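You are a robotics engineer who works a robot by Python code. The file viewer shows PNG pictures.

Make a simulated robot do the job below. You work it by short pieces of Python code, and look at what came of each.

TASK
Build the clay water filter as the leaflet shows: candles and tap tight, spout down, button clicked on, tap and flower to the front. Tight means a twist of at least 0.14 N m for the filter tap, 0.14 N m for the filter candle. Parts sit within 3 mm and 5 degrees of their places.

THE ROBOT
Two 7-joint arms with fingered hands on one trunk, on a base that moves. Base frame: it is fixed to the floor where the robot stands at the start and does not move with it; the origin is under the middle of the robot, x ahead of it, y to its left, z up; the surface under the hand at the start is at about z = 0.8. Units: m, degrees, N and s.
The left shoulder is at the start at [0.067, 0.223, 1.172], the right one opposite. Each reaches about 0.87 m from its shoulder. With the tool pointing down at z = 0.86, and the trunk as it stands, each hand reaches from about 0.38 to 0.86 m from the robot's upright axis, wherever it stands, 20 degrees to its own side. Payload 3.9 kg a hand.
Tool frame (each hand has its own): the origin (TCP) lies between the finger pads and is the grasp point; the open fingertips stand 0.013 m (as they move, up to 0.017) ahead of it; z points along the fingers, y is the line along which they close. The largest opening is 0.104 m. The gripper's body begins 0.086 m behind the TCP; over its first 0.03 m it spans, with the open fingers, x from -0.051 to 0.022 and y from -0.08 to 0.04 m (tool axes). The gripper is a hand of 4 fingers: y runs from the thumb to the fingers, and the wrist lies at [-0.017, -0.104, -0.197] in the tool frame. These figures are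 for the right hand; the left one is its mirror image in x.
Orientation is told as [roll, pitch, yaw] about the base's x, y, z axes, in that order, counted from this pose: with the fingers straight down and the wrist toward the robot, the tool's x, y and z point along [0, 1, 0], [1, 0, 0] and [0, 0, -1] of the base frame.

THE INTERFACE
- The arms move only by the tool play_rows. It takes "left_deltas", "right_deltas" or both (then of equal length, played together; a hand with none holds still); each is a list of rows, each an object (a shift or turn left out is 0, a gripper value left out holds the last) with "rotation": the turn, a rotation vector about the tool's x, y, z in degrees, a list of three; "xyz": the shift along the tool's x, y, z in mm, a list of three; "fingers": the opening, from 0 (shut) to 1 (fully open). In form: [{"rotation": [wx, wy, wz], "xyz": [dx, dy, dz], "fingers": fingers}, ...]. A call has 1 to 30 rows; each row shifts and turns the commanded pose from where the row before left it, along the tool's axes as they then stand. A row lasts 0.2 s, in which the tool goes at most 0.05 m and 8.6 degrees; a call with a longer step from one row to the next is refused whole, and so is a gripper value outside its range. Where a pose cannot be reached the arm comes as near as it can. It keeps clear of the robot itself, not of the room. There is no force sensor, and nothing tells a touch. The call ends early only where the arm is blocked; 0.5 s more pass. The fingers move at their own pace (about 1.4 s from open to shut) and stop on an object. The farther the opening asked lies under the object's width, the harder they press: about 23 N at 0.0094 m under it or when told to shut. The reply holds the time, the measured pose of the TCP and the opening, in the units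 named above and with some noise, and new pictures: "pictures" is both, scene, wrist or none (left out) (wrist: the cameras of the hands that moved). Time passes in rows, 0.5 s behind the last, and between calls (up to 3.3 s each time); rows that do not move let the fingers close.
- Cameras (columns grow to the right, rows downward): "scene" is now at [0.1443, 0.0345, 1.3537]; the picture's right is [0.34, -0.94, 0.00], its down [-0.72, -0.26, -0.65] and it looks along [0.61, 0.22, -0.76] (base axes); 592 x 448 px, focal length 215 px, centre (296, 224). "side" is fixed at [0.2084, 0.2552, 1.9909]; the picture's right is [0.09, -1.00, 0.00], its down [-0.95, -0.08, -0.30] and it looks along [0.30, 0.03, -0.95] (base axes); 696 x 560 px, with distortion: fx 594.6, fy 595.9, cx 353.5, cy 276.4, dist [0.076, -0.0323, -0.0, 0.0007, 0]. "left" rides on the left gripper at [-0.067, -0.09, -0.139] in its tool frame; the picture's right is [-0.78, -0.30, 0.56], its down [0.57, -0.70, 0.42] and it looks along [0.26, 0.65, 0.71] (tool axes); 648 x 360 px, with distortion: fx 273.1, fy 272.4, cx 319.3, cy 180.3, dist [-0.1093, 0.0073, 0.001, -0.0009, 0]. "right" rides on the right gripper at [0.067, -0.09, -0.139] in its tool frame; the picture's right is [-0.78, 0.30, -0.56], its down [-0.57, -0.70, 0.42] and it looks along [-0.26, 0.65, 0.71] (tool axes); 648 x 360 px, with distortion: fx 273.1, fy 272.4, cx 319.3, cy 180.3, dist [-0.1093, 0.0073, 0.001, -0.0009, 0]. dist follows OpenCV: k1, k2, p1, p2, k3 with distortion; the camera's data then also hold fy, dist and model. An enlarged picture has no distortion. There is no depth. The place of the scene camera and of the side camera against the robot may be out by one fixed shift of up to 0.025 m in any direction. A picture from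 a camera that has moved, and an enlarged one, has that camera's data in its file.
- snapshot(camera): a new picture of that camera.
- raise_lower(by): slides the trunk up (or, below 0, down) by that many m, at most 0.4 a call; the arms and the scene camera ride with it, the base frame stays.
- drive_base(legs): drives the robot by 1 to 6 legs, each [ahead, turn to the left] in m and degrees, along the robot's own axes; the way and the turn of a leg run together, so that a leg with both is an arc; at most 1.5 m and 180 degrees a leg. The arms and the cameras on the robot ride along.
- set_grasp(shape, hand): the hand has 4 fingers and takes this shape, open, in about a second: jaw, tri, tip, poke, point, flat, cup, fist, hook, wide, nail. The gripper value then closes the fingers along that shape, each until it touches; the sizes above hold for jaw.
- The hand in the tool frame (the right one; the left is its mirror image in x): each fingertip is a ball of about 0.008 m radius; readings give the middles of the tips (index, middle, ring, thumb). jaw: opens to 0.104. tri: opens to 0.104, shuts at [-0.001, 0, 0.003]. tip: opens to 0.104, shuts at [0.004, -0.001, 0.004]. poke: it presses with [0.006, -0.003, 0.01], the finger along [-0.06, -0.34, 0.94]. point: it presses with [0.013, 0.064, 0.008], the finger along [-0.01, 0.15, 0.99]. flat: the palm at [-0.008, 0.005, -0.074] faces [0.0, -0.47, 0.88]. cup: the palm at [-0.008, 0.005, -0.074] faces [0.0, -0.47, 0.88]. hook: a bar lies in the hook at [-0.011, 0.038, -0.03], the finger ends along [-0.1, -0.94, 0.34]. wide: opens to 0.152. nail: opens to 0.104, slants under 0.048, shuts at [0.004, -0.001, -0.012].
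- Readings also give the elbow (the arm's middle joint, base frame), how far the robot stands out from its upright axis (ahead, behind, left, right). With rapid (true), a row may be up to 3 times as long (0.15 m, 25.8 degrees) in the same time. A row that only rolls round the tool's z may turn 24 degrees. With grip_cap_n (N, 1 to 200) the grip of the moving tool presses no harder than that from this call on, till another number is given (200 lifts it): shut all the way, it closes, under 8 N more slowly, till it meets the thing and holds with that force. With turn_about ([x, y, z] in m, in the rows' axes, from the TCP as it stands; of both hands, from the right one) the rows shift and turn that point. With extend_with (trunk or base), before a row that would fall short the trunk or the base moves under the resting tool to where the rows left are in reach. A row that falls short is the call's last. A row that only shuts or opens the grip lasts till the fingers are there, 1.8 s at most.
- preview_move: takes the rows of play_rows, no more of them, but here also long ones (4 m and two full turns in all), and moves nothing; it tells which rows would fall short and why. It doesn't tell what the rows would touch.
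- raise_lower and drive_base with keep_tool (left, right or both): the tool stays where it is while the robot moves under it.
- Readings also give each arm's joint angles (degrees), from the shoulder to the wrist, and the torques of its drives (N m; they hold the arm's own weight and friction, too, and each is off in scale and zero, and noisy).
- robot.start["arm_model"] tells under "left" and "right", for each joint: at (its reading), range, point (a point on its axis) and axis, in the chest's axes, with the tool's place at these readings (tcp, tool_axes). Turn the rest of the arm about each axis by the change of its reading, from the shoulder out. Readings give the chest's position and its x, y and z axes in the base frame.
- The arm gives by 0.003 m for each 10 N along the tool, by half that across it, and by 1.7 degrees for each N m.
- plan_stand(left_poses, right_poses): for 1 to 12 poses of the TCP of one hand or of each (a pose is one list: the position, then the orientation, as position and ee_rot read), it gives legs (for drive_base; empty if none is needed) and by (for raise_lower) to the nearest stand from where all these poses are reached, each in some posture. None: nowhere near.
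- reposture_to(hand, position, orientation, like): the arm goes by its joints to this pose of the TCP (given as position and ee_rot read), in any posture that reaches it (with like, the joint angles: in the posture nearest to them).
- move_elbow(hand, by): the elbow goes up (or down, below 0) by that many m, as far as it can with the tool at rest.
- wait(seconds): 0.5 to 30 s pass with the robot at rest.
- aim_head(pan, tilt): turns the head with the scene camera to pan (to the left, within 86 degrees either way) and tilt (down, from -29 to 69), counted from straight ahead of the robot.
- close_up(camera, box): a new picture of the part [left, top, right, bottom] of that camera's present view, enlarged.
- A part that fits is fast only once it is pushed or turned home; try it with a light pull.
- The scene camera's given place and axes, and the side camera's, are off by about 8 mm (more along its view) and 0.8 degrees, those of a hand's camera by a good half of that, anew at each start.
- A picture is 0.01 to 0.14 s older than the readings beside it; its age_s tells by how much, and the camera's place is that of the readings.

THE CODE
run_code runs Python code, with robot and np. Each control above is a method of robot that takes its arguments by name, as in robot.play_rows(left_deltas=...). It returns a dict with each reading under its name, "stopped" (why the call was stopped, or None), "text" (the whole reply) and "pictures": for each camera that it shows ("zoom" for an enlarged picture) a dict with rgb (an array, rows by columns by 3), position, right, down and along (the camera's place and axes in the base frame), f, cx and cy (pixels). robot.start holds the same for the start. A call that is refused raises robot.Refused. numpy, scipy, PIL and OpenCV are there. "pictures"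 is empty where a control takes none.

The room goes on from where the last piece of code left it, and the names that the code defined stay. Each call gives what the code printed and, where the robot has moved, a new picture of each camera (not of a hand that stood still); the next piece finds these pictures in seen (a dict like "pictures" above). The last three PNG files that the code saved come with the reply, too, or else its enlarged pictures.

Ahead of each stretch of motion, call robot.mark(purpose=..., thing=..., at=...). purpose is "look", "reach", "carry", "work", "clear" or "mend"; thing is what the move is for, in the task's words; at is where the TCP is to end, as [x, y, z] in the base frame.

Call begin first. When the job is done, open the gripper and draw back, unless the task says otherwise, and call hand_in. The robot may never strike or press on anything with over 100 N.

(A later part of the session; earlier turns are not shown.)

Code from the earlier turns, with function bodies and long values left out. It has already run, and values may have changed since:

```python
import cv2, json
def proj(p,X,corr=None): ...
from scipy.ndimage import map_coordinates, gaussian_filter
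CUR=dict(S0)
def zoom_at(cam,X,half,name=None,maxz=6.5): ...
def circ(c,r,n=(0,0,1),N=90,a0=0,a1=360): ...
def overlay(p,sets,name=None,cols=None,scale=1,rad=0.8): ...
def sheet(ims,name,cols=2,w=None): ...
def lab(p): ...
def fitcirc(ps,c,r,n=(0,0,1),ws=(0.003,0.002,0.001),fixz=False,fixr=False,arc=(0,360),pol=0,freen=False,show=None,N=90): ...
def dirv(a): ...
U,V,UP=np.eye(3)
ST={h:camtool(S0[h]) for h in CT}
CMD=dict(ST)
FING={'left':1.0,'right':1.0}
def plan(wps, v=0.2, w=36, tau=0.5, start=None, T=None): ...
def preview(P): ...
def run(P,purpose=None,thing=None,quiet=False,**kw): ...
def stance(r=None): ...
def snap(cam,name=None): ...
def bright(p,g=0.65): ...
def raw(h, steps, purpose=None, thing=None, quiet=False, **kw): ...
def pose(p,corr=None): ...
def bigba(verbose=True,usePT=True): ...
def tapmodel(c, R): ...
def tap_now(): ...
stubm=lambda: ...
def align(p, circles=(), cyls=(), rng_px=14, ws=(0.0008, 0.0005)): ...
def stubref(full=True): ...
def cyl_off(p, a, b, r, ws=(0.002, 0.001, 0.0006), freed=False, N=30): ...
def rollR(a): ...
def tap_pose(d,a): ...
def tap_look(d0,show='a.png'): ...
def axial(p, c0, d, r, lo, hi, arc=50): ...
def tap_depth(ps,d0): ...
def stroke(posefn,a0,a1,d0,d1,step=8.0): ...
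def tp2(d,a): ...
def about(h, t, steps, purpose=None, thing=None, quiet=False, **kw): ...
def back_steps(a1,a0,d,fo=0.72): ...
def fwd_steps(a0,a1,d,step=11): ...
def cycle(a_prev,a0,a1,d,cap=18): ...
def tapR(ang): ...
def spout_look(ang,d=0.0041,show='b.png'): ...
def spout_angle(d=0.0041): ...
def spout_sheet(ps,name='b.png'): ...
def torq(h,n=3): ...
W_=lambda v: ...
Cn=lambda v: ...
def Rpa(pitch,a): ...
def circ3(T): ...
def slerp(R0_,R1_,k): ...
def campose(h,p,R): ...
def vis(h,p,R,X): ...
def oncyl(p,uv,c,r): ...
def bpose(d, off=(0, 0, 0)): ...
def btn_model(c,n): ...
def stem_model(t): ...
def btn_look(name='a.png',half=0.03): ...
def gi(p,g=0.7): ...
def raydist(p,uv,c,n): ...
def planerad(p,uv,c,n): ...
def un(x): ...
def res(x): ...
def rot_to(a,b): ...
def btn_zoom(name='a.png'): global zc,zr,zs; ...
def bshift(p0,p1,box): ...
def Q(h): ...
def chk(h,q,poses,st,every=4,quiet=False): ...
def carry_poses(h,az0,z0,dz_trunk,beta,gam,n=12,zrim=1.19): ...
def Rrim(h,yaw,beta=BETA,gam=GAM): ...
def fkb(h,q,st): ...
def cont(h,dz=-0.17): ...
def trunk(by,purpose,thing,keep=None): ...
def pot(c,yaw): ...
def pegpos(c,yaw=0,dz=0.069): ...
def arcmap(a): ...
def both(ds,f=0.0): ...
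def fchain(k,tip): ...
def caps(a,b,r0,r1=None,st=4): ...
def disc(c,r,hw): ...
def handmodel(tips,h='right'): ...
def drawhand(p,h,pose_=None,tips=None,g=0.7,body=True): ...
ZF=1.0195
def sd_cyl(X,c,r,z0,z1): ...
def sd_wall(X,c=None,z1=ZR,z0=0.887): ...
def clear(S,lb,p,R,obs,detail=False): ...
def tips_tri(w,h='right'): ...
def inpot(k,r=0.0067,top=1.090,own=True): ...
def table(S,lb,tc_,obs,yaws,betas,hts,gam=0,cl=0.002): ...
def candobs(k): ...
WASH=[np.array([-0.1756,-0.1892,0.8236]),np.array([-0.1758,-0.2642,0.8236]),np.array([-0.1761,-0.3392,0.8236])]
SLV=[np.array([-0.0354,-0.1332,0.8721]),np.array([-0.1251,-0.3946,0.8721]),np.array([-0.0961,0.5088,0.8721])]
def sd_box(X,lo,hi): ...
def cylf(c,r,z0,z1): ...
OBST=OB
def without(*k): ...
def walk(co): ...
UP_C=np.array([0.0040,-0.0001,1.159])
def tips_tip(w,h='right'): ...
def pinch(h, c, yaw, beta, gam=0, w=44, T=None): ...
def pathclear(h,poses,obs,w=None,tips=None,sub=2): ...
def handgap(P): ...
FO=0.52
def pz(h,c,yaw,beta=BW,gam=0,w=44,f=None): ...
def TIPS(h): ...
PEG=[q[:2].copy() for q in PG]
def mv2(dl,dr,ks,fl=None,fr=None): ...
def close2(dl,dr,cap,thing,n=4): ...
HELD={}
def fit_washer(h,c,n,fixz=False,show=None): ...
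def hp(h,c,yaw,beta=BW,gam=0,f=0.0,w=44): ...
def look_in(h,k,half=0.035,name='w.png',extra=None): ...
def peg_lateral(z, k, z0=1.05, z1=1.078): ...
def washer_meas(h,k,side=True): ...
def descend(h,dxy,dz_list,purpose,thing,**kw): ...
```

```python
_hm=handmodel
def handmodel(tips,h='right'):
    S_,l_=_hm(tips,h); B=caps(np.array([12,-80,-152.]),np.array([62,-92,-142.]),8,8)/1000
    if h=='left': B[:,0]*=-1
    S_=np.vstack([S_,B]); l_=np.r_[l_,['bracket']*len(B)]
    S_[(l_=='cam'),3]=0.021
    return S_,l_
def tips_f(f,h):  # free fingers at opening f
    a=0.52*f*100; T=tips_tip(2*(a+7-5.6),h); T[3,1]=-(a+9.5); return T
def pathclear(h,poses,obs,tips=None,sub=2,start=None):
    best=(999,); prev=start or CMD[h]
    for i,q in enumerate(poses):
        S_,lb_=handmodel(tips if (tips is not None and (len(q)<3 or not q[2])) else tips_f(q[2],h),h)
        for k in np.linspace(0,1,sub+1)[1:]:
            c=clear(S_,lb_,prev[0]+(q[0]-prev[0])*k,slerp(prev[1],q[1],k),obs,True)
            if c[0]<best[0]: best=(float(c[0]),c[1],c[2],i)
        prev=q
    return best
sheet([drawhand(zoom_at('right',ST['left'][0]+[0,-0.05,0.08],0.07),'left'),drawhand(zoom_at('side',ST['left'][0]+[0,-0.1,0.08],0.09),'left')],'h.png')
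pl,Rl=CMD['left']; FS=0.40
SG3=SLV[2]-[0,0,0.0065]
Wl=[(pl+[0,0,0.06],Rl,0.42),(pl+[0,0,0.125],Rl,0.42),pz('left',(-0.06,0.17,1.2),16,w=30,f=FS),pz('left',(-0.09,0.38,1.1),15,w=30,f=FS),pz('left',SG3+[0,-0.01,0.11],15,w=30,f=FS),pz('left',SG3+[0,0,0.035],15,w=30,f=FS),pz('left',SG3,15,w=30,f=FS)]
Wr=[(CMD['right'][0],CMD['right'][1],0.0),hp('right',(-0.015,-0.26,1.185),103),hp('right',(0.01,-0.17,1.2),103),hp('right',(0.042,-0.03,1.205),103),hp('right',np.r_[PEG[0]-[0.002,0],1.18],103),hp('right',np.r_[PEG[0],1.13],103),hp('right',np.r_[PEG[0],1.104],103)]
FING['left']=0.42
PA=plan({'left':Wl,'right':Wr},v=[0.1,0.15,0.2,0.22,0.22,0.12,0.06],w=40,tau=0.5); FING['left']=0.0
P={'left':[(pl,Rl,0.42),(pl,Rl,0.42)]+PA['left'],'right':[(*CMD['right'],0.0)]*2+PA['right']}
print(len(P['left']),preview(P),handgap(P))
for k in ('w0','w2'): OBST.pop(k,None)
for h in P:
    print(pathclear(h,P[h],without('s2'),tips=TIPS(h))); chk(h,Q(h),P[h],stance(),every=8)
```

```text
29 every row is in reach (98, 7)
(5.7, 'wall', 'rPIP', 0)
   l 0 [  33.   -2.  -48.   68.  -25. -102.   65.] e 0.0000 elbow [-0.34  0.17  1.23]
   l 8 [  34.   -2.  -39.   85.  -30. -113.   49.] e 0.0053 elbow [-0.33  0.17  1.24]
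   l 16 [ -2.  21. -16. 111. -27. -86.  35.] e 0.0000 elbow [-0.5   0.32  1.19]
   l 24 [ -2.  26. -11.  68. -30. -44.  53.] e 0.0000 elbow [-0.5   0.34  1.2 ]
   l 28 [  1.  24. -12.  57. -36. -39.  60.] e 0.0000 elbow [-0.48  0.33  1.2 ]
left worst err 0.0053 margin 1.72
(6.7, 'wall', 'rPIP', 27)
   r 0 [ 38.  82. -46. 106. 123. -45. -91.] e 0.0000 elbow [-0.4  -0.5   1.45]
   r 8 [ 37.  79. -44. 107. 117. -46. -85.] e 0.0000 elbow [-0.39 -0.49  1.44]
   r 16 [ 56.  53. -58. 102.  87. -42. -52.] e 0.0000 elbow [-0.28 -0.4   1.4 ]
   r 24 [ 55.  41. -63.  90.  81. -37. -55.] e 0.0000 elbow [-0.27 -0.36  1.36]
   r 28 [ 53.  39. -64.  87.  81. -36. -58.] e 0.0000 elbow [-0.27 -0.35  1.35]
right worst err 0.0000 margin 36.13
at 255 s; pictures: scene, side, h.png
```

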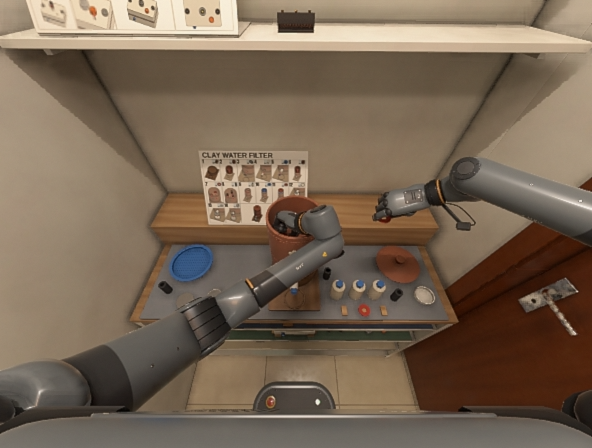

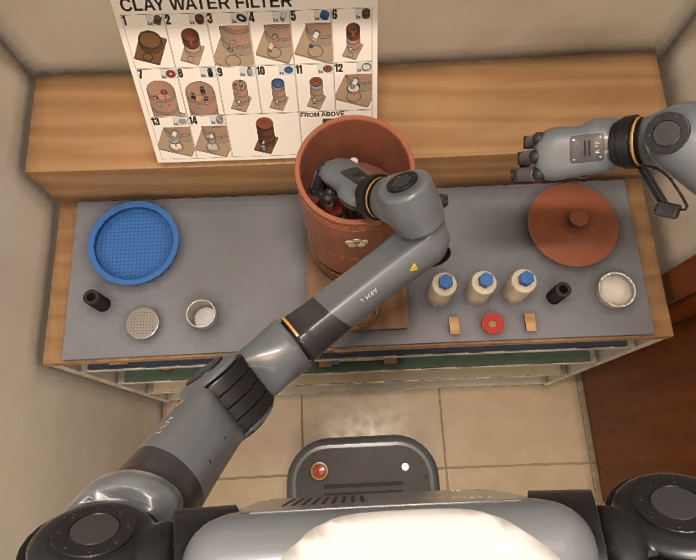

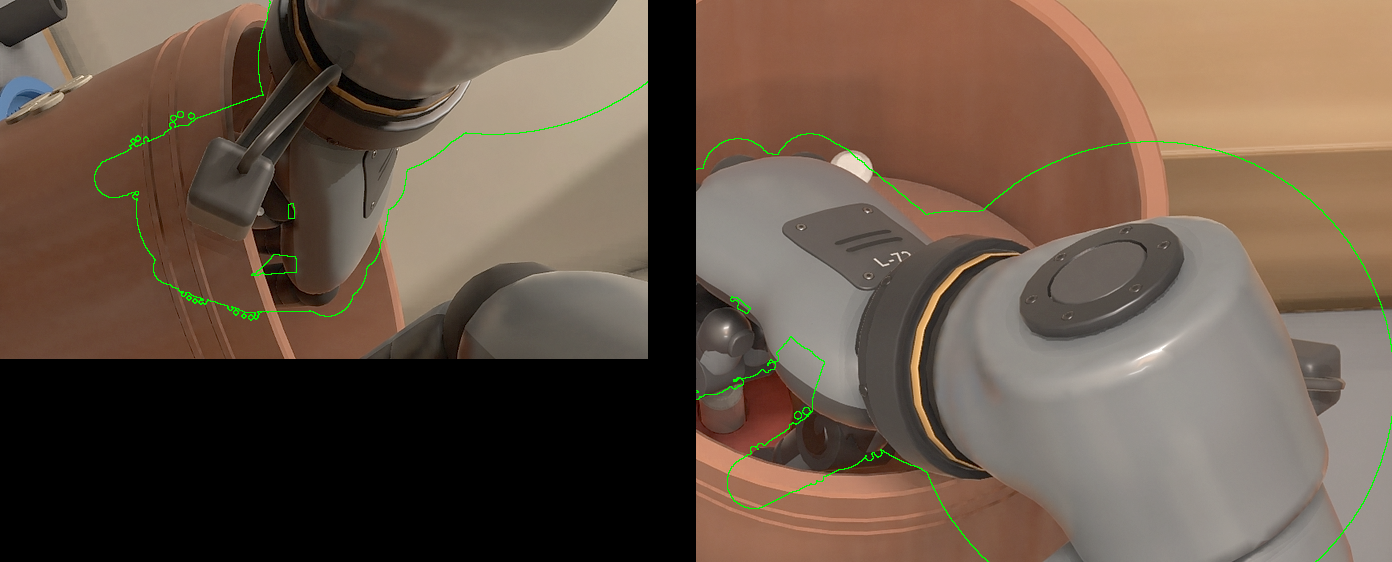

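```python
P={'right':P['right'],'left':P['left']}
r=run(P,'carry','washer')
washer_meas('right',0,side=False)
CUR['side']=snap('side')
sheet([bright(zoom_at('right',np.r_[PEG[1],1.04],0.05),0.7),zoom_at('side',np.r_[PEG[0],1.1],0.07),drawhand(zoom_at('left',SLV[2],0.04),'left',body=False),zoom_at('scene',np.r_[PEG[0],1.13],0.09)],'h.png')
```

```text
t 262.1 stopped None chest z 1.4663
   left joints allow a turn about the tool's z of [100.0, -60.0]
   right joints allow a turn about the tool's z of [90.0, -170.0]
  right [0.0544 0.0002 1.1085] z [ 0.433  0.126 -0.892] y [-0.092  0.991  0.095] open 0.0348 | err mm [-0.9 -1.2  1.6] deg [ 0.17  0.25 -0.03]
     q [56.8, 41.5, -68.6, 87.7, 85.3, -32.5, -57.0] elbow [-0.261 -0.352  1.371] tau [19.27, 4.28, 9.1, 3.74, -0.79, 0.5, 0.11]
  left [-0.0979  0.5102  0.8692] z [-0.093  0.444 -0.891] y [0.904 0.413 0.111] open 0.0401 | err mm [-0.4 -0.4 -1.1] deg [-0.06  0.02  0.26]
     q [1.1, 26.1, -15.3, 58.0, -34.8, -39.9, 62.5] elbow [-0.481  0.345  1.206] tau [8.61, 6.81, 2.86, 5.53, -0.63, -0.05, 0.22]
peg side offset mm 1.20 width 13.8 dir [-0.7   0.72  0.  ]
hand cam: washer [ 0.0535 -0.0022  1.1056] minus peg mm [-0.06 -2.19] side comp -1.53 0.059673983855466003
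at 262 s; pictures: scene, right, left, side, w.png, h.png
```

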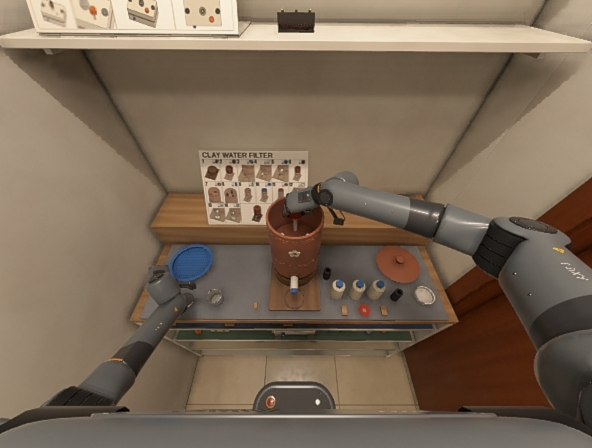

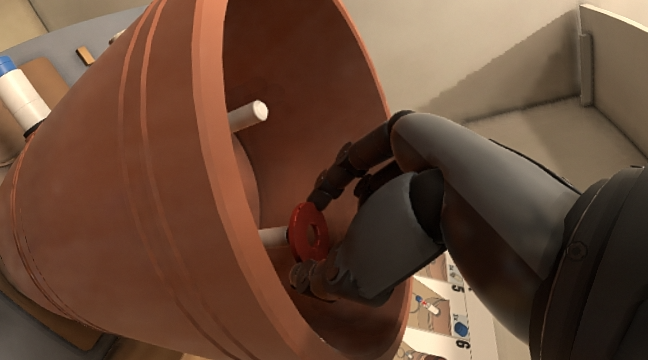

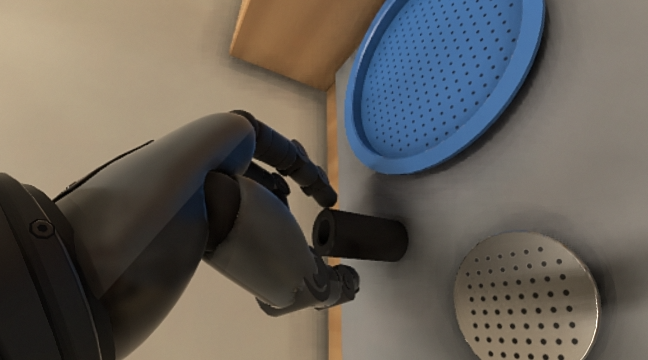

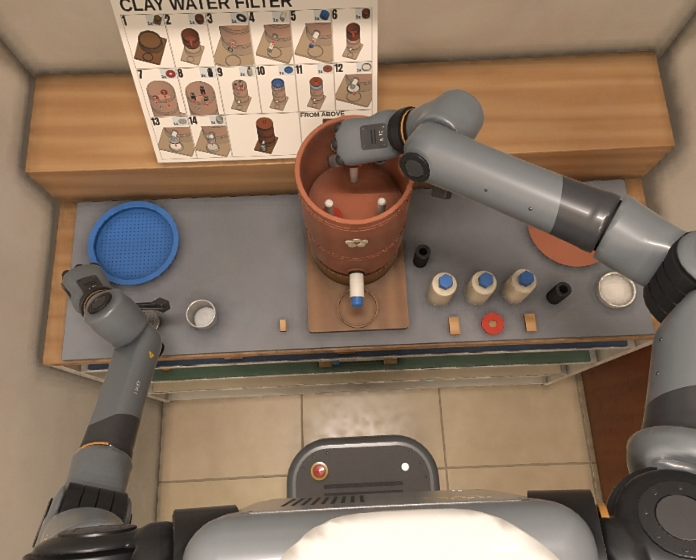

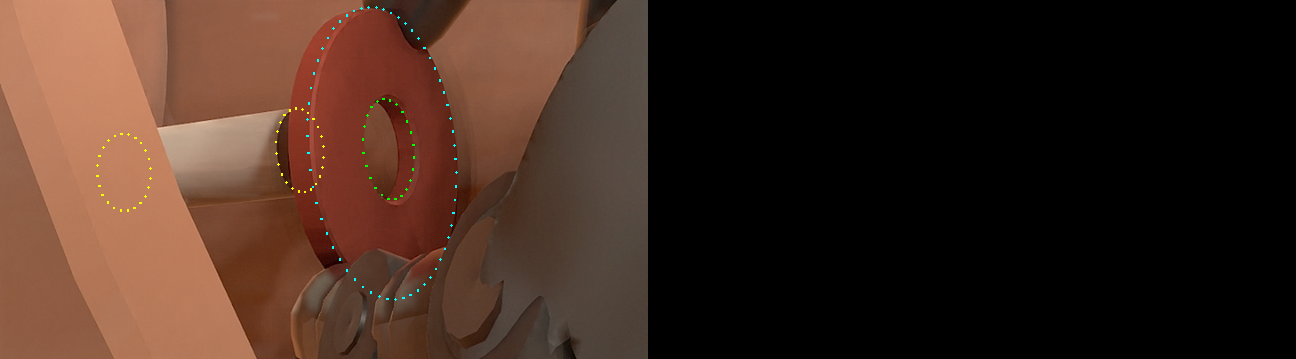

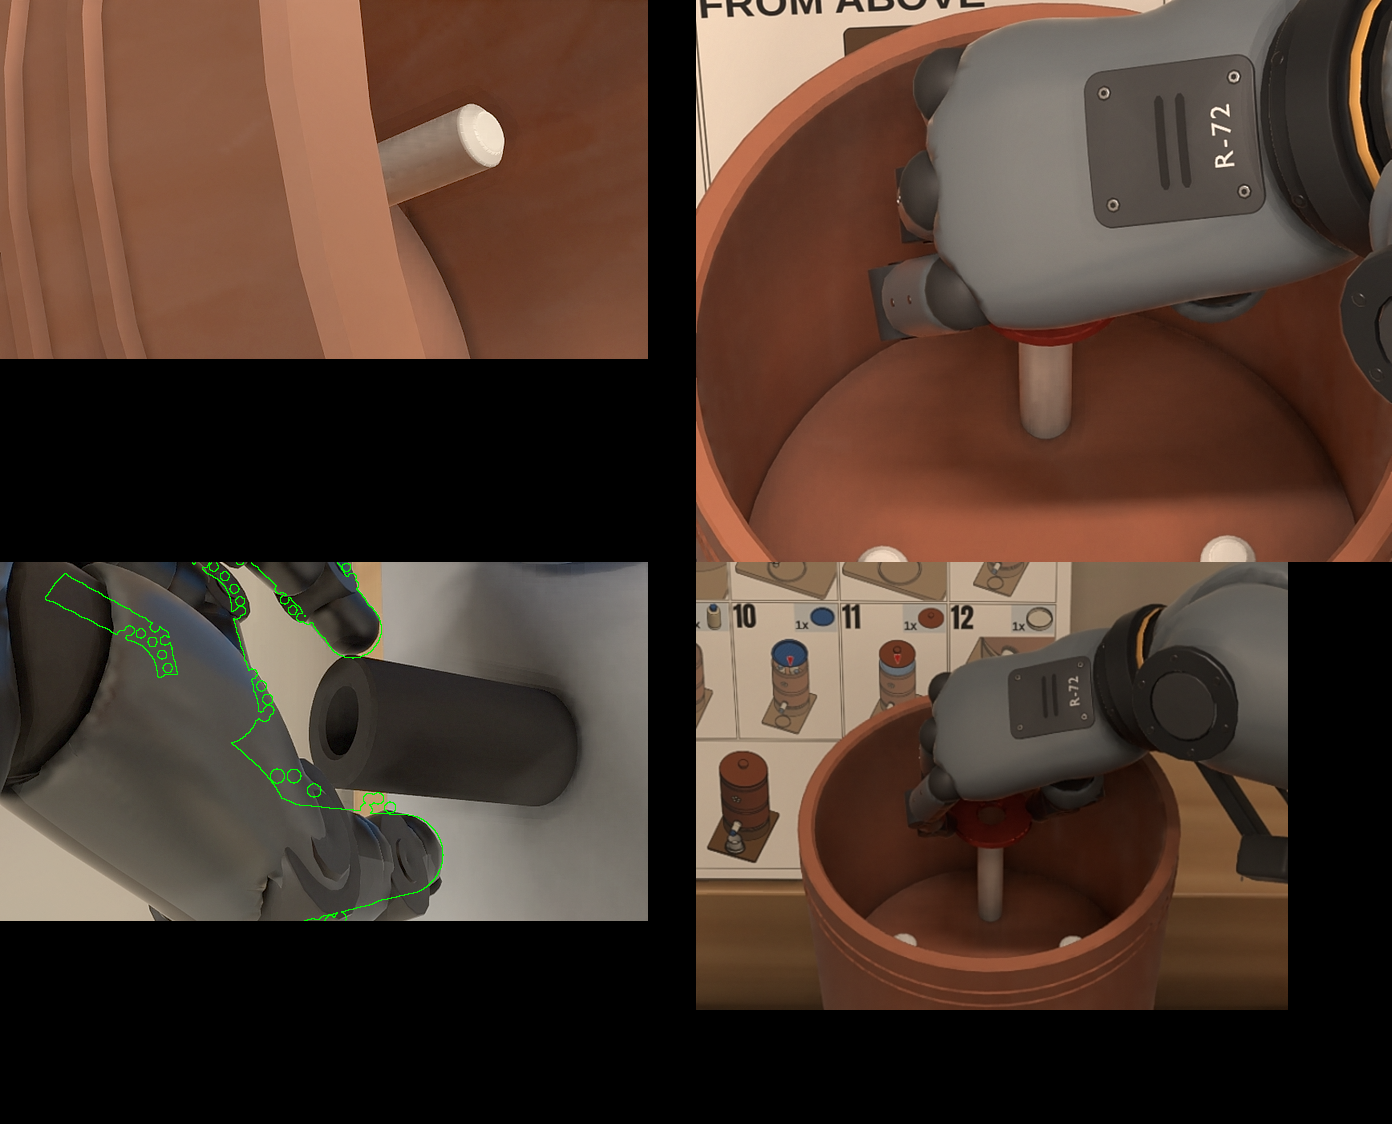

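```python
def washer_meas2(h,k,cam):
    pp,R=ST[h]; c_=pp+R@HELD[h][0]; n_=R@HELD[h][1]; ims=[]; A_=[]; b_=[]
    for cm in (h,cam):
        z=zoom_at(cm,c_-[0,0,0.015],0.035,maxz=10)
        o,s=peg_lateral(z,k,1.065,1.08) if cm==h else peg_lateral(z,k,1.035,1.06)
        g=fitcirc([z],c_,0.0080 if cm==h else 0.022,n_,ws=(0.002,0.001,0.0006),fixz=True,fixr=True); e=g['c'][:2]-(PEG[k]+o*s[:2]); print(cm,'washer',g['c'],'minus peg mm',(e*1000).round(2),'side comp %.2f'%(e@s[:2]*1000),g['med'])
        A_.append(s[:2]); b_.append(e@s[:2])
        ims.append(overlay(bright(z,0.6),[circ(g['c'],0.008,n_,24),circ(g['c'],0.022,n_,60),np.vstack([circ(np.r_[PEG[k]+o*s[:2],zz],0.007,N=24) for zz in (1.088,1.05)])]))
    e=np.linalg.solve(A_,b_)*1000; print('offset mm',e.round(2)); return ims,e
ims,e=washer_meas2('right',0,'scene')
z=zoom_at('side',np.r_[PEG[1],1.04],0.04); ims.append(overlay(z,[circ(np.r_[PEG[1],ZF+0.004],0.022,N=60)]))
sheet(ims,'w.png')
```

```text
peg side offset mm 1.20 width 13.8 dir [-0.7   0.72  0.  ]
right washer [ 0.0537 -0.0023  1.1056] minus peg mm [ 0.18 -2.3 ] side comp -1.78 0.20377499701895083
peg side offset mm -0.05 width 14.1 dir [ 0.  1. -0.]
scene washer [ 0.0516 -0.0013  1.1056] minus peg mm [-2.77 -0.4 ] side comp -0.40 0.09509289588536195
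offset mm [ 2.13 -0.41]
at 262 s; pictures: w.png
```

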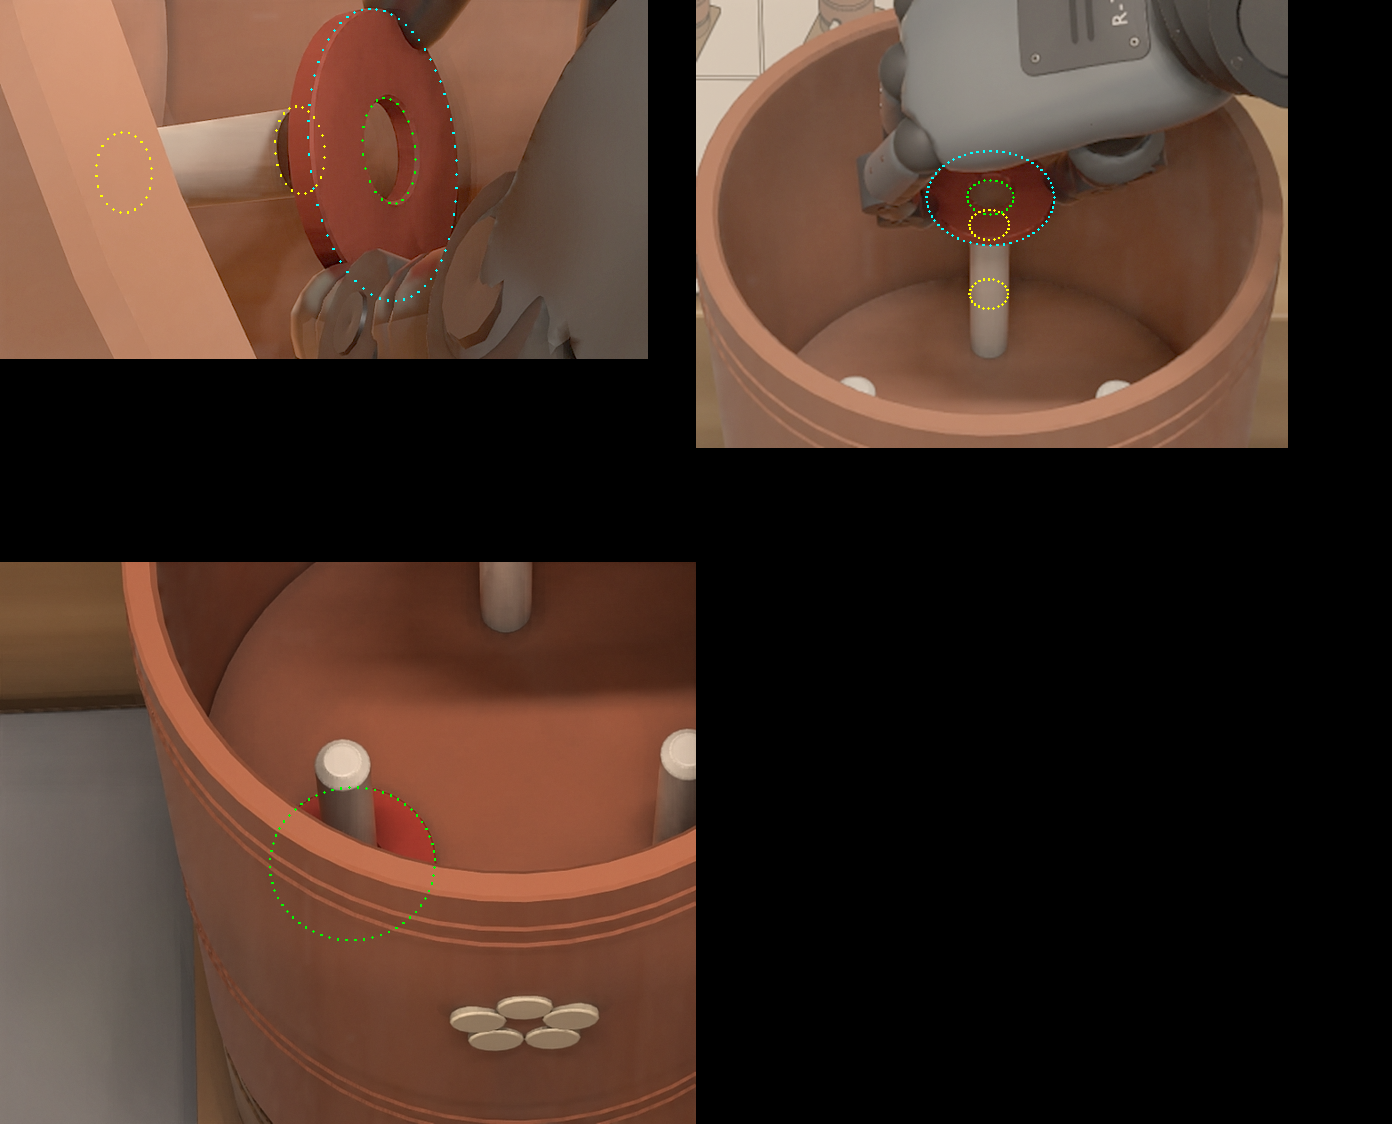

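```python
z=zoom_at('left',SLV[2]-[0,0,0.02],0.04); g=fitcirc([z],SLV[2],0.015,ws=(0.002,0.001,0.0006),fixz=True,fixr=True); print('sleeve top',g['c'],g['med'])
Tc=np.array([-0.0040,-0.002,0.0035]); cur=ST['left'][0]+ST['left'][1]@Tc; dl=(g['c']-cur); dl[2]=0.0005; print('left shift',dl*1000)
dl[:2]=np.clip(dl[:2],-0.003,0.003)
dzs=[1,3,6,9,12,15,19,24,29,33,34]
p0=CMD['right'][0]; pl,Rl=CMD['left']
P={'right':[(p0+np.r_[np.array([-0.7,0.6])*min(1,(i+1)/2),-dz]*0.001,CMD['right'][1],0.0) for i,dz in enumerate(dzs)],
   'left':[(pl+dl*min(1,(i+1)/2),Rl,0.40 if i<3 else 0.0) for i in range(len(dzs))]}
print(pathclear('right',P['right'],{'wall':sd_wall},tips=TIPS('right')))
r=run(P,'carry','washer',grip_cap_n=7)
print(TIPS('left').round(1).tolist())
CUR['side']=snap('side'); c_=ST['right'][0]+ST['right'][1]@HELD['right'][0]
sheet([overlay(bright(zoom_at(cm,c_,0.05),0.6),[circ(c_,0.022,N=60)]) for cm in ('scene','side')]+[overlay(bright(zoom_at('left',SLV[2]-[0,0,0.025],0.045),0.6),[circ(g['c'],0.015,N=40),circ(g['c']-[0,0,0.06],0.015,N=40)])],'w.png')
```

```text
sleeve top [-0.0958  0.5087  0.8721] 0.12696866537765014
left shift [2.4748 0.894  0.5   ]
(3.9, 'wall', 'wrist', 10)
t 264.6 stopped None chest z 1.4666
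   left joints allow a turn about the tool's z of [100.0, -60.0]
   right joints allow a turn about the tool's z of [80.0, -180.0]
  right [0.0547 0.0018 1.0725] z [ 0.434  0.123 -0.893] y [-0.091  0.992  0.092] open 0.0348 | err mm [ 0.1 -0.2 -0.4] deg [-0.01  0.22 -0.11]
     q [55.3, 38.7, -70.3, 83.2, 86.8, -30.0, -61.1] elbow [-0.262 -0.337  1.354] tau [19.77, 3.97, 9.13, 3.7, -0.82, 0.66, 0.04]
  left [-0.0958  0.511   0.8705] z [-0.093  0.444 -0.891] y [0.904 0.412 0.111] open 0.0207 | err mm [-0.8 -0.6 -0.3] deg [-0.07  0.    0.22]
     q [1.4, 26.2, -15.2, 57.9, -34.5, -39.9, 62.2] elbow [-0.478  0.345  1.204] tau [8.3, 7.7, 2.89, 5.84, -0.58, -0.16, 0.14]
[[-7.5, 17.0, 4.6], [11.1, -3.4, -55.1], [29.9, -5.8, -62.9], [1.1, -22.6, 2.7]]
at 265 s; pictures: scene, right, left, side, w.png
```

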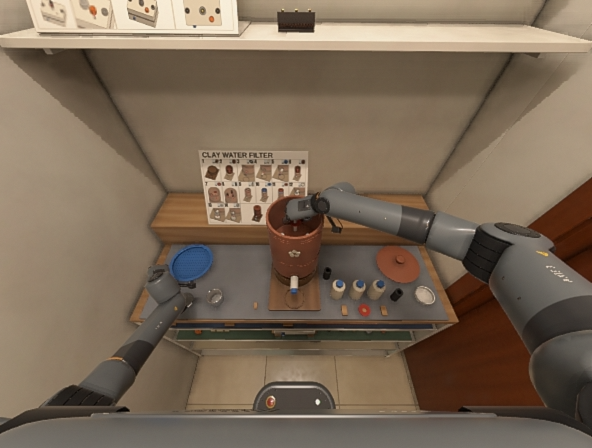

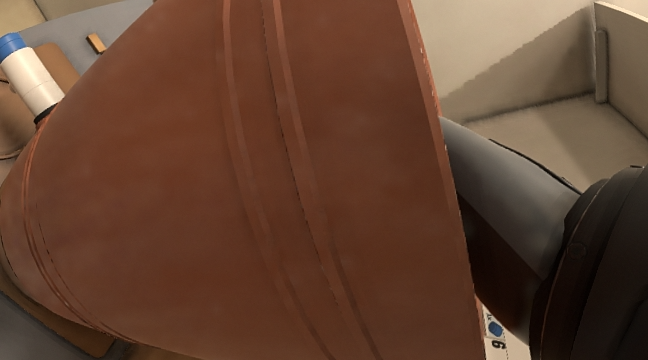

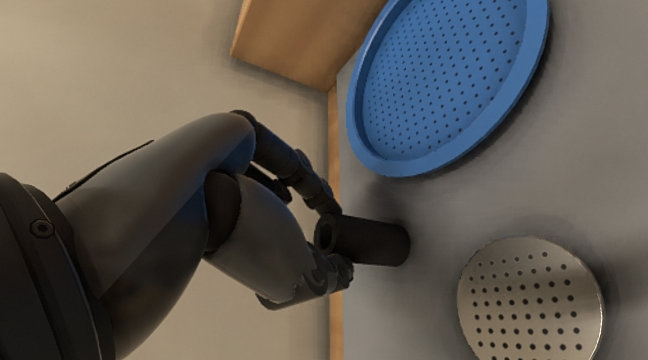

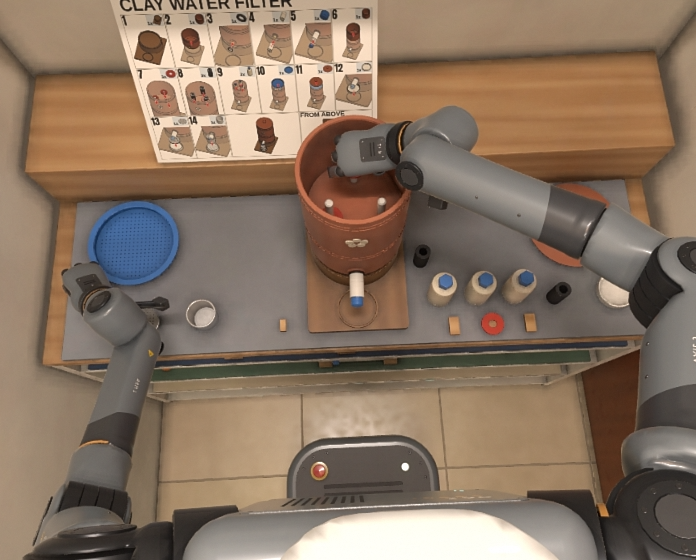

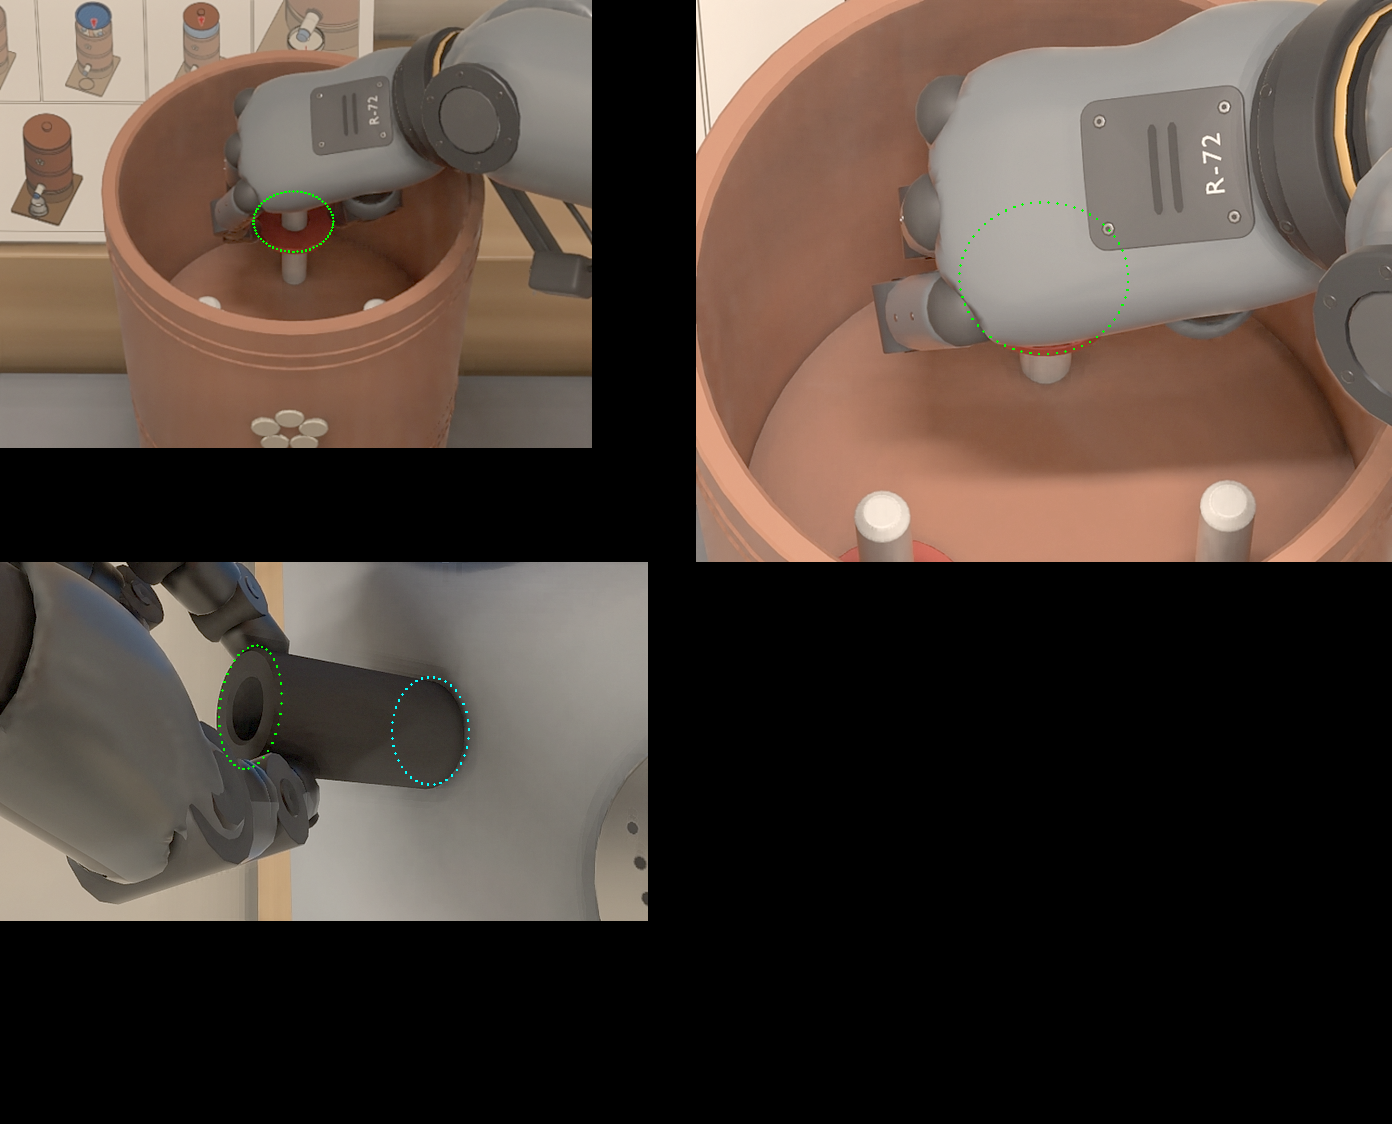

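```python
HELD['left']=(ST['left'][1].T@(g['c']-ST['left'][0]),ST['left'][1].T@UP); print(HELD['left'])
def go(h,W,v,purpose,thing,obs,pre=(),f0=None,w=40,tau=0.5,dry=False,minc=2.5,**kw):
    sv=FING[h]; start=CMD[h]
    if f0 is not None: FING[h]=f0
    PA=plan({h:W},v=v,w=w,tau=tau); FING[h]=sv
    P={h:[(*CMD[h],f_) for f_ in pre]+PA[h]}; pv_=preview(P); c=pathclear(h,P[h],obs,tips=TIPS(h)); print(len(P[h]),pv_,c); chk(h,Q(h),P[h],stance(),every=8,quiet=not dry)
    if dry or pv_!='every row is in reach' or c[0]<minc: print('not run'); return P
    run(P,purpose,thing,**kw); print(TIPS(h).round(1).tolist()); return P
pr_,Rr=CMD['right']; WA=WASH[1]+0.0015*dirv(115)
W=[(pr_+[0,0,0.06],Rr,0.43),(pr_+[0,-0.003,0.125],Rr,0.45),pz('right',(0.0,-0.15,1.19),106,f=FO),pz('right',(-0.14,-0.25,1.03),112,f=FO),pz('right',WA+[-0.004,0,0.1],115,f=FO),pz('right',WA+[0,0,0.025],115,f=FO),pz('right',WA+[0,0,0.002],115,f=FO)]
P=go('right',W,[0.1,0.15,0.2,0.22,0.22,0.12,0.04],'reach','washer',without('w1','mat'),pre=(0.43,0.43),f0=0.43)
top=WASH[1]+[0,0,0.0015]; z=zoom_at('right',top,0.035); g=fitcirc([z],top,0.0076,ws=(0.002,0.001,0.0006),fixz=True,fixr=True); print('hole',g['c'],g['med'],(ST['right'][0]+TIPS('right')[[0,3]]@ST['right'][1].T/1000).round(4).tolist())
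CUR['side']=snap('side'); z2=zoom_at('side',np.r_[UP_C[:2],1.06],0.07)
sheet([overlay(z,[circ(g['c'],0.022,N=60),circ(g['c'],0.0076,N=24)]),overlay(z2,[circ(np.r_[q,ZF+0.004],0.022,N=60) for q in PEG[:2]])],'w.png')
```

```text
(array([-0.0011, -0.0008, -0.0024]), array([ 0.4397,  0.1115, -0.8912]))
28 every row is in reach (3.9, 'wall', 'wrist', 0)
right worst err 0.0000 margin 30.67
t 271.4 stopped None chest z 1.4665
   right joints allow a turn about the tool's z of [160.0, -270.0]
  right [-0.174  -0.2625  0.8319] z [ 0.404  0.211 -0.89 ] y [-0.293  0.952  0.093] open 0.0532 | err mm [-0.   0.   1.5] deg [ 0.07 -0.09 -0.27]
     q [13.6, 49.9, -50.6, 70.1, 123.2, -45.2, -143.8] elbow [-0.434 -0.423  1.272] tau [10.27, 7.31, 5.09, 3.74, 0.23, -0.49, 0.03]
[[9.6, 33.2, 4.2], [-10.9, -3.7, -46.2], [-29.9, -7.1, -54.1], [0.3, -35.8, 3.1]]
hole [-0.1761 -0.2643  0.8251] 0.057429331887241204 [[-0.1903, -0.2322, 0.8269], [-0.1625, -0.296, 0.8257]]
at 271 s; pictures: scene, right, side, w.png
```

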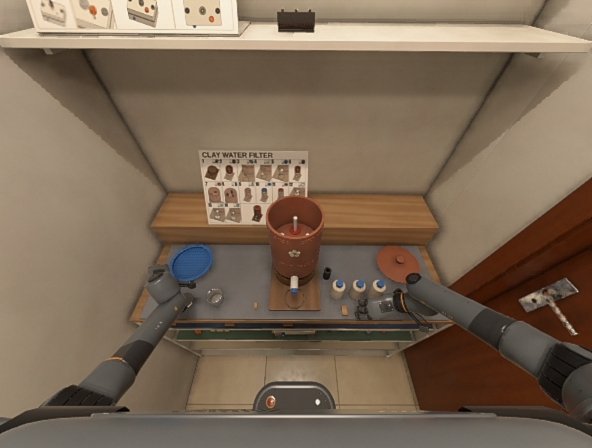

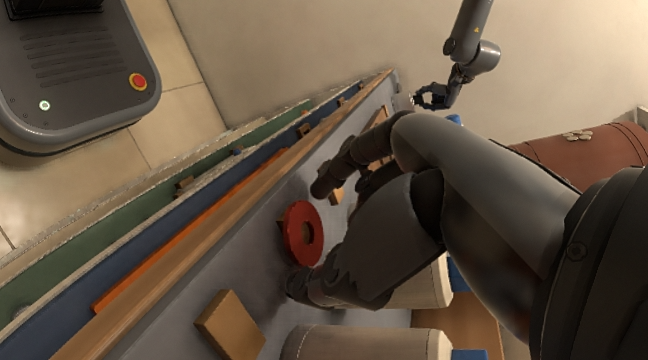

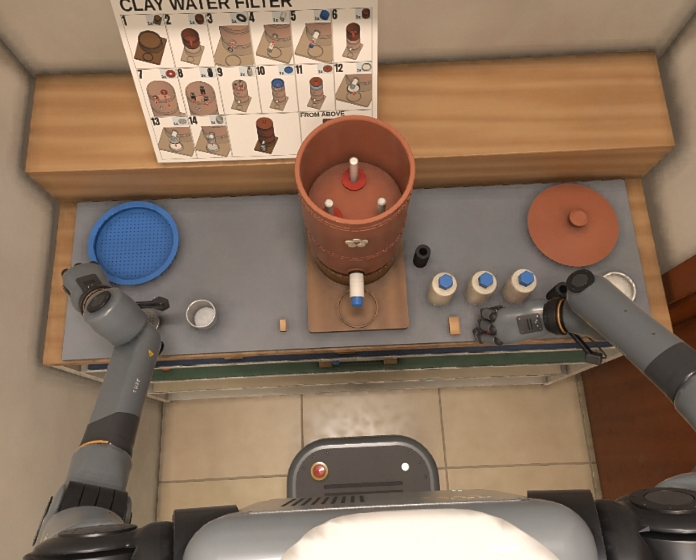

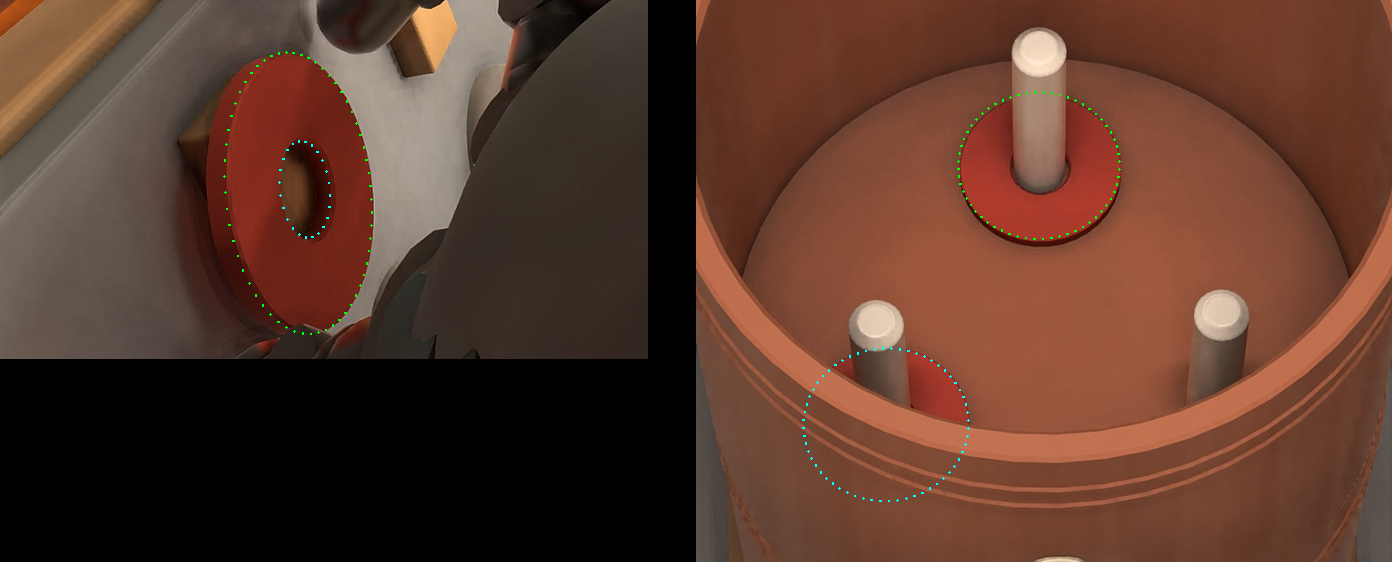

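```python
r=close2(None,(0,1.0,-3.2),7,'washer')
h='right'; T=TIPS(h)[[0,3]].mean(0)/1000; c0=ST[h][0]+ST[h][1]@T; c0[2]=0.8251
g,z=fit_washer(h,c0,[0,0,1]); c_=g['c']; HELD[h]=(ST[h][1].T@(c_-ST[h][0]),ST[h][1].T@UP); print(h,c_,HELD[h],g['med'])
overlay(bright(z,0.7),[circ(c_,0.022,N=60),circ(c_,0.0076,N=24)],'w.png'); OBST.pop('w1',None)
Wr=[hp('right',WASH[1]+[0,0,0.03],115),hp('right',(-0.19,-0.255,0.95),105),hp('right',(-0.17,-0.19,1.13),55),hp('right',(-0.09,-0.11,1.205),5),hp('right',(-0.026,-0.046,1.195),-17),hp('right',np.r_[PEG[2],1.15],-17),hp('right',np.r_[PEG[2],1.104],-17)]
def hl(c,yaw=15): return hp('left',c,yaw,w=30)
Wl=[hl(SLV[2]+[0,0,0.012]),hl(SLV[2]+[0,-0.004,0.06]),hl((-0.09,0.48,1.02)),hl((-0.08,0.44,1.1)),hl((-0.072,0.41,1.15)),hl((-0.068,0.395,1.17)),hl((-0.066,0.39,1.178))]
P=plan({'right':Wr,'left':Wl},v=[0.07,0.2,0.22,0.2,0.15,0.12,0.07],w=40,tau=0.5); print(len(P['left']),preview(P),handgap(P))
OBST.pop('s2',None)
for h in P:
    print(pathclear(h,P[h],without('mat'),tips=TIPS(h))); chk(h,Q(h),P[h],stance(),every=6)
```

```text
t 274.2 stopped None chest z 1.4665
   right joints allow a turn about the tool's z of [160.0, -270.0]
  right [-0.1741 -0.2591  0.8288] z [ 0.404  0.211 -0.89 ] y [-0.294  0.951  0.092] open 0.0333 | err mm [-0.1  2.4  1.6] deg [ 0.05 -0.08 -0.2 ]
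     q [13.6, 49.2, -50.6, 69.5, 123.0, -45.2, -144.1] elbow [-0.432 -0.426  1.271] tau [10.24, 7.8, 5.03, 2.84, 0.16, -0.51, 0.13]
[[8.3, 23.2, 4.9], [-11.4, -2.9, -53.0], [-29.9, -6.3, -61.8], [-0.5, -30.8, 2.5]] [[-0.1861, -0.2378, 0.8229], [-0.1636, -0.2877, 0.824]]
right [-0.1752 -0.2607  0.8251] (array([ 0.003 , -0.0016,  0.0025]), array([-0.4464,  0.0925, -0.89  ])) 0.11806325612083872
28 every row is in reach (92, 23)
(7.7, 'wall', 'rPIP', 26)
   r 0 [  13.   49.  -50.   70.  121.  -45. -143.] e 0.0000 elbow [-0.43 -0.43  1.27]
   r 6 [ 10.  81. -57. 120. 101. -11. -90.] e 0.0000 elbow [-0.47 -0.51  1.4 ]
   r 12 [-18.  35. -31. 141.  -5. -63.  -4.] e 0.0000 elbow [-0.58 -0.38  1.23]
   r 18 [  15.   -2.  -38.  108.  -41. -103.   25.] e 0.0000 elbow [-0.42 -0.19  1.19]
   r 24 [  29.  -13.  -33.   71.  -43. -102.   52.] e 0.0000 elbow [-0.37 -0.13  1.23]
   r 27 [  28.  -12.  -35.   68.  -42. -100.   55.] e 0.0000 elbow [-0.37 -0.14  1.23]
right worst err 0.0000 margin 2.92
(41.9, 'sieve', 'itip', 0)
   l 0 [  2.  27. -15.  58. -34. -40.  62.] e 0.0000 elbow [-0.48  0.34  1.21]
   l 6 [ -4.  30. -12.  79. -24. -51.  49.] e 0.0000 elbow [-0.51  0.36  1.21]
   l 12 [ -6.  31. -10.  96. -19. -65.  41.] e 0.0000 elbow [-0.52  0.37  1.22]
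   l 18 [ -2.  31. -10. 107. -17. -79.  35.] e 0.0000 elbow [-0.5   0.36  1.21]
   l 24 [  5.  28. -12. 113. -17. -91.  31.] e 0.0000 elbow [-0.46  0.35  1.21]
   l 27 [  5.  27. -11. 113. -18. -92.  30.] e 0.0000 elbow [-0.46  0.35  1.21]
left worst err 0.0000 margin 22.96
at 274 s; pictures: scene, right, side, w.png
```

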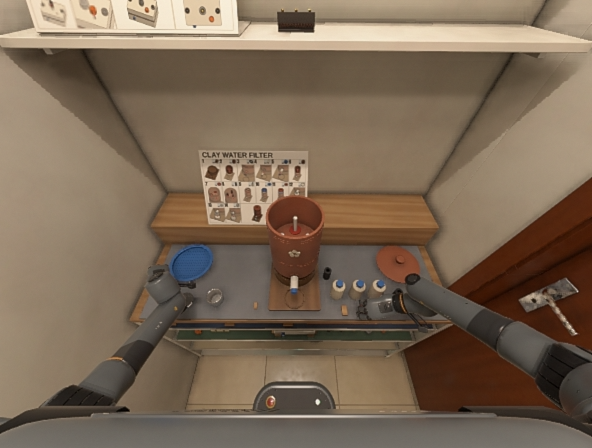

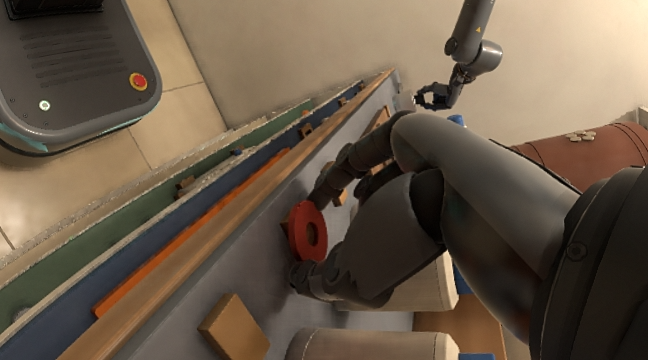

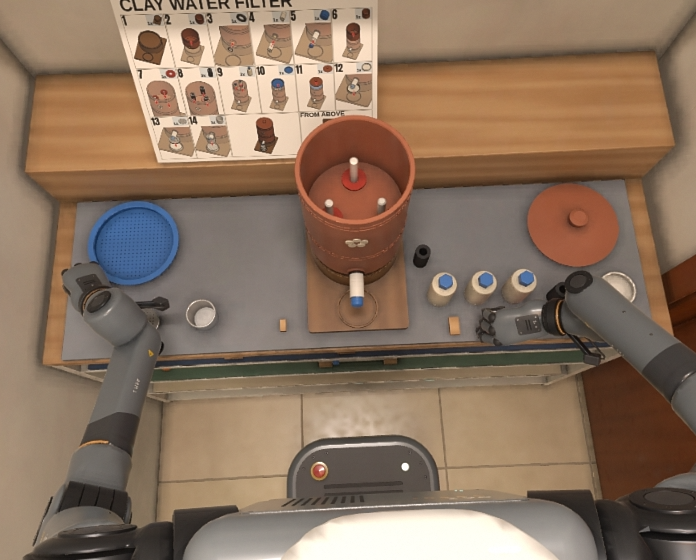

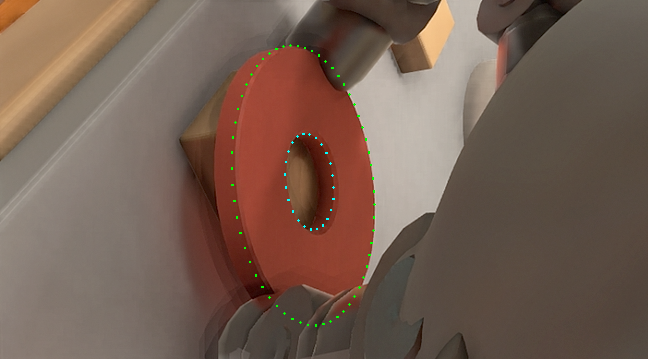

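```python
Wr=[hp('right',WASH[1]+[0,0,0.03],115),hp('right',(-0.175,-0.26,0.96),112),hp('right',(-0.06,-0.21,1.13),85),hp('right',(-0.03,-0.12,1.205),35),hp('right',(-0.022,-0.046,1.195),-17),hp('right',np.r_[PEG[2],1.15],-17),hp('right',np.r_[PEG[2],1.104],-17)]
P=plan({'right':Wr,'left':Wl},v=[0.07,0.2,0.22,0.2,0.15,0.12,0.07],w=41,tau=0.5); pv_=preview(P); print(len(P['left']),pv_,handgap(P))
c=pathclear('right',P['right'],without('mat'),tips=TIPS('right')); print(c); chk('right',Q('right'),P['right'],stance(),every=4)
if c[0]>4 and pv_=='every row is in reach':
    r=run(P,'carry','washer'); CUR['side']=snap('side')
    washer_meas('right',2)
```

```text
30 every row is in reach (92, 25)
(7.7, 'wall', 'rPIP', 28)
   r 0 [  13.   49.  -50.   70.  121.  -45. -143.] e 0.0000 elbow [-0.43 -0.43  1.27]
   r 4 [   8.   64.  -46.   95.  117.  -40. -126.] e 0.0000 elbow [-0.46 -0.48  1.33]
   r 8 [ 19.  81. -51. 120.  96. -21. -75.] e 0.0000 elbow [-0.44 -0.5   1.41]
   r 12 [ 18.  69. -43. 127.  32. -40.   0.] e 0.0000 elbow [-0.43 -0.48  1.36]
   r 16 [ 29.  43. -48. 123.   6. -81.  29.] e 0.0000 elbow [-0.36 -0.39  1.28]
   r 20 [  40.   20.  -54.  103.   -6. -109.   51.] e 0.0000 elbow [-0.31 -0.28  1.27]
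   r 24 [  40.    2.  -48.   79.  -18. -113.   61.] e 0.0055 elbow [-0.31 -0.19  1.25]
   r 28 [  36.    0.  -50.   73.  -20. -108.   65.] e 0.0000 elbow [-0.33 -0.18  1.24]
   r 29 [  36.   -0.  -50.   72.  -20. -107.   65.] e 0.0000 elbow [-0.33 -0.18  1.24]
right worst err 0.0191 margin 1.72
t 280.7 stopped None chest z 1.4669
   left joints allow a turn about the tool's z of [250.0, -160.0]
   right joints allow a turn about the tool's z of [30.0, -160.0]
  right [-0.0182 -0.0437  1.1087] z [-0.111 -0.437 -0.892] y [ 0.906 -0.414  0.09 ] open 0.0341 | err mm [2.5 1.2 1. ] deg [0.23 0.04 0.1 ]
     q [36.2, 1.0, -50.1, 73.5, -19.3, -107.5, 64.8] elbow [-0.328 -0.187  1.243] tau [15.22, -2.91, 3.85, 7.54, -1.52, -0.22, 0.05]
  left [-0.0657  0.3924  1.1768] z [-0.094  0.444 -0.891] y [0.904 0.412 0.11 ] open 0.0207 | err mm [0.2 0.1 0.3] deg [-0.09  0.11  0.23]
     q [5.1, 29.3, -12.8, 114.0, -16.6, -92.9, 32.0] elbow [-0.455  0.357  1.216] tau [10.0, 4.85, 3.88, 6.88, -1.05, 0.31, 0.15]
peg side offset mm -0.70 width 14.2 dir [ 0.97  0.23 -0.  ]
hand cam: washer [-0.0189 -0.0414  1.105 ] minus peg mm [2.9  1.73] side comp 3.22 0.0665579365768576
side cam: washer [-0.0191 -0.0413  1.105 ] minus peg mm [2.04 1.66] side comp 2.37 0.21190476492110094
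at 281 s; pictures: scene, right, left, side, w.png
```

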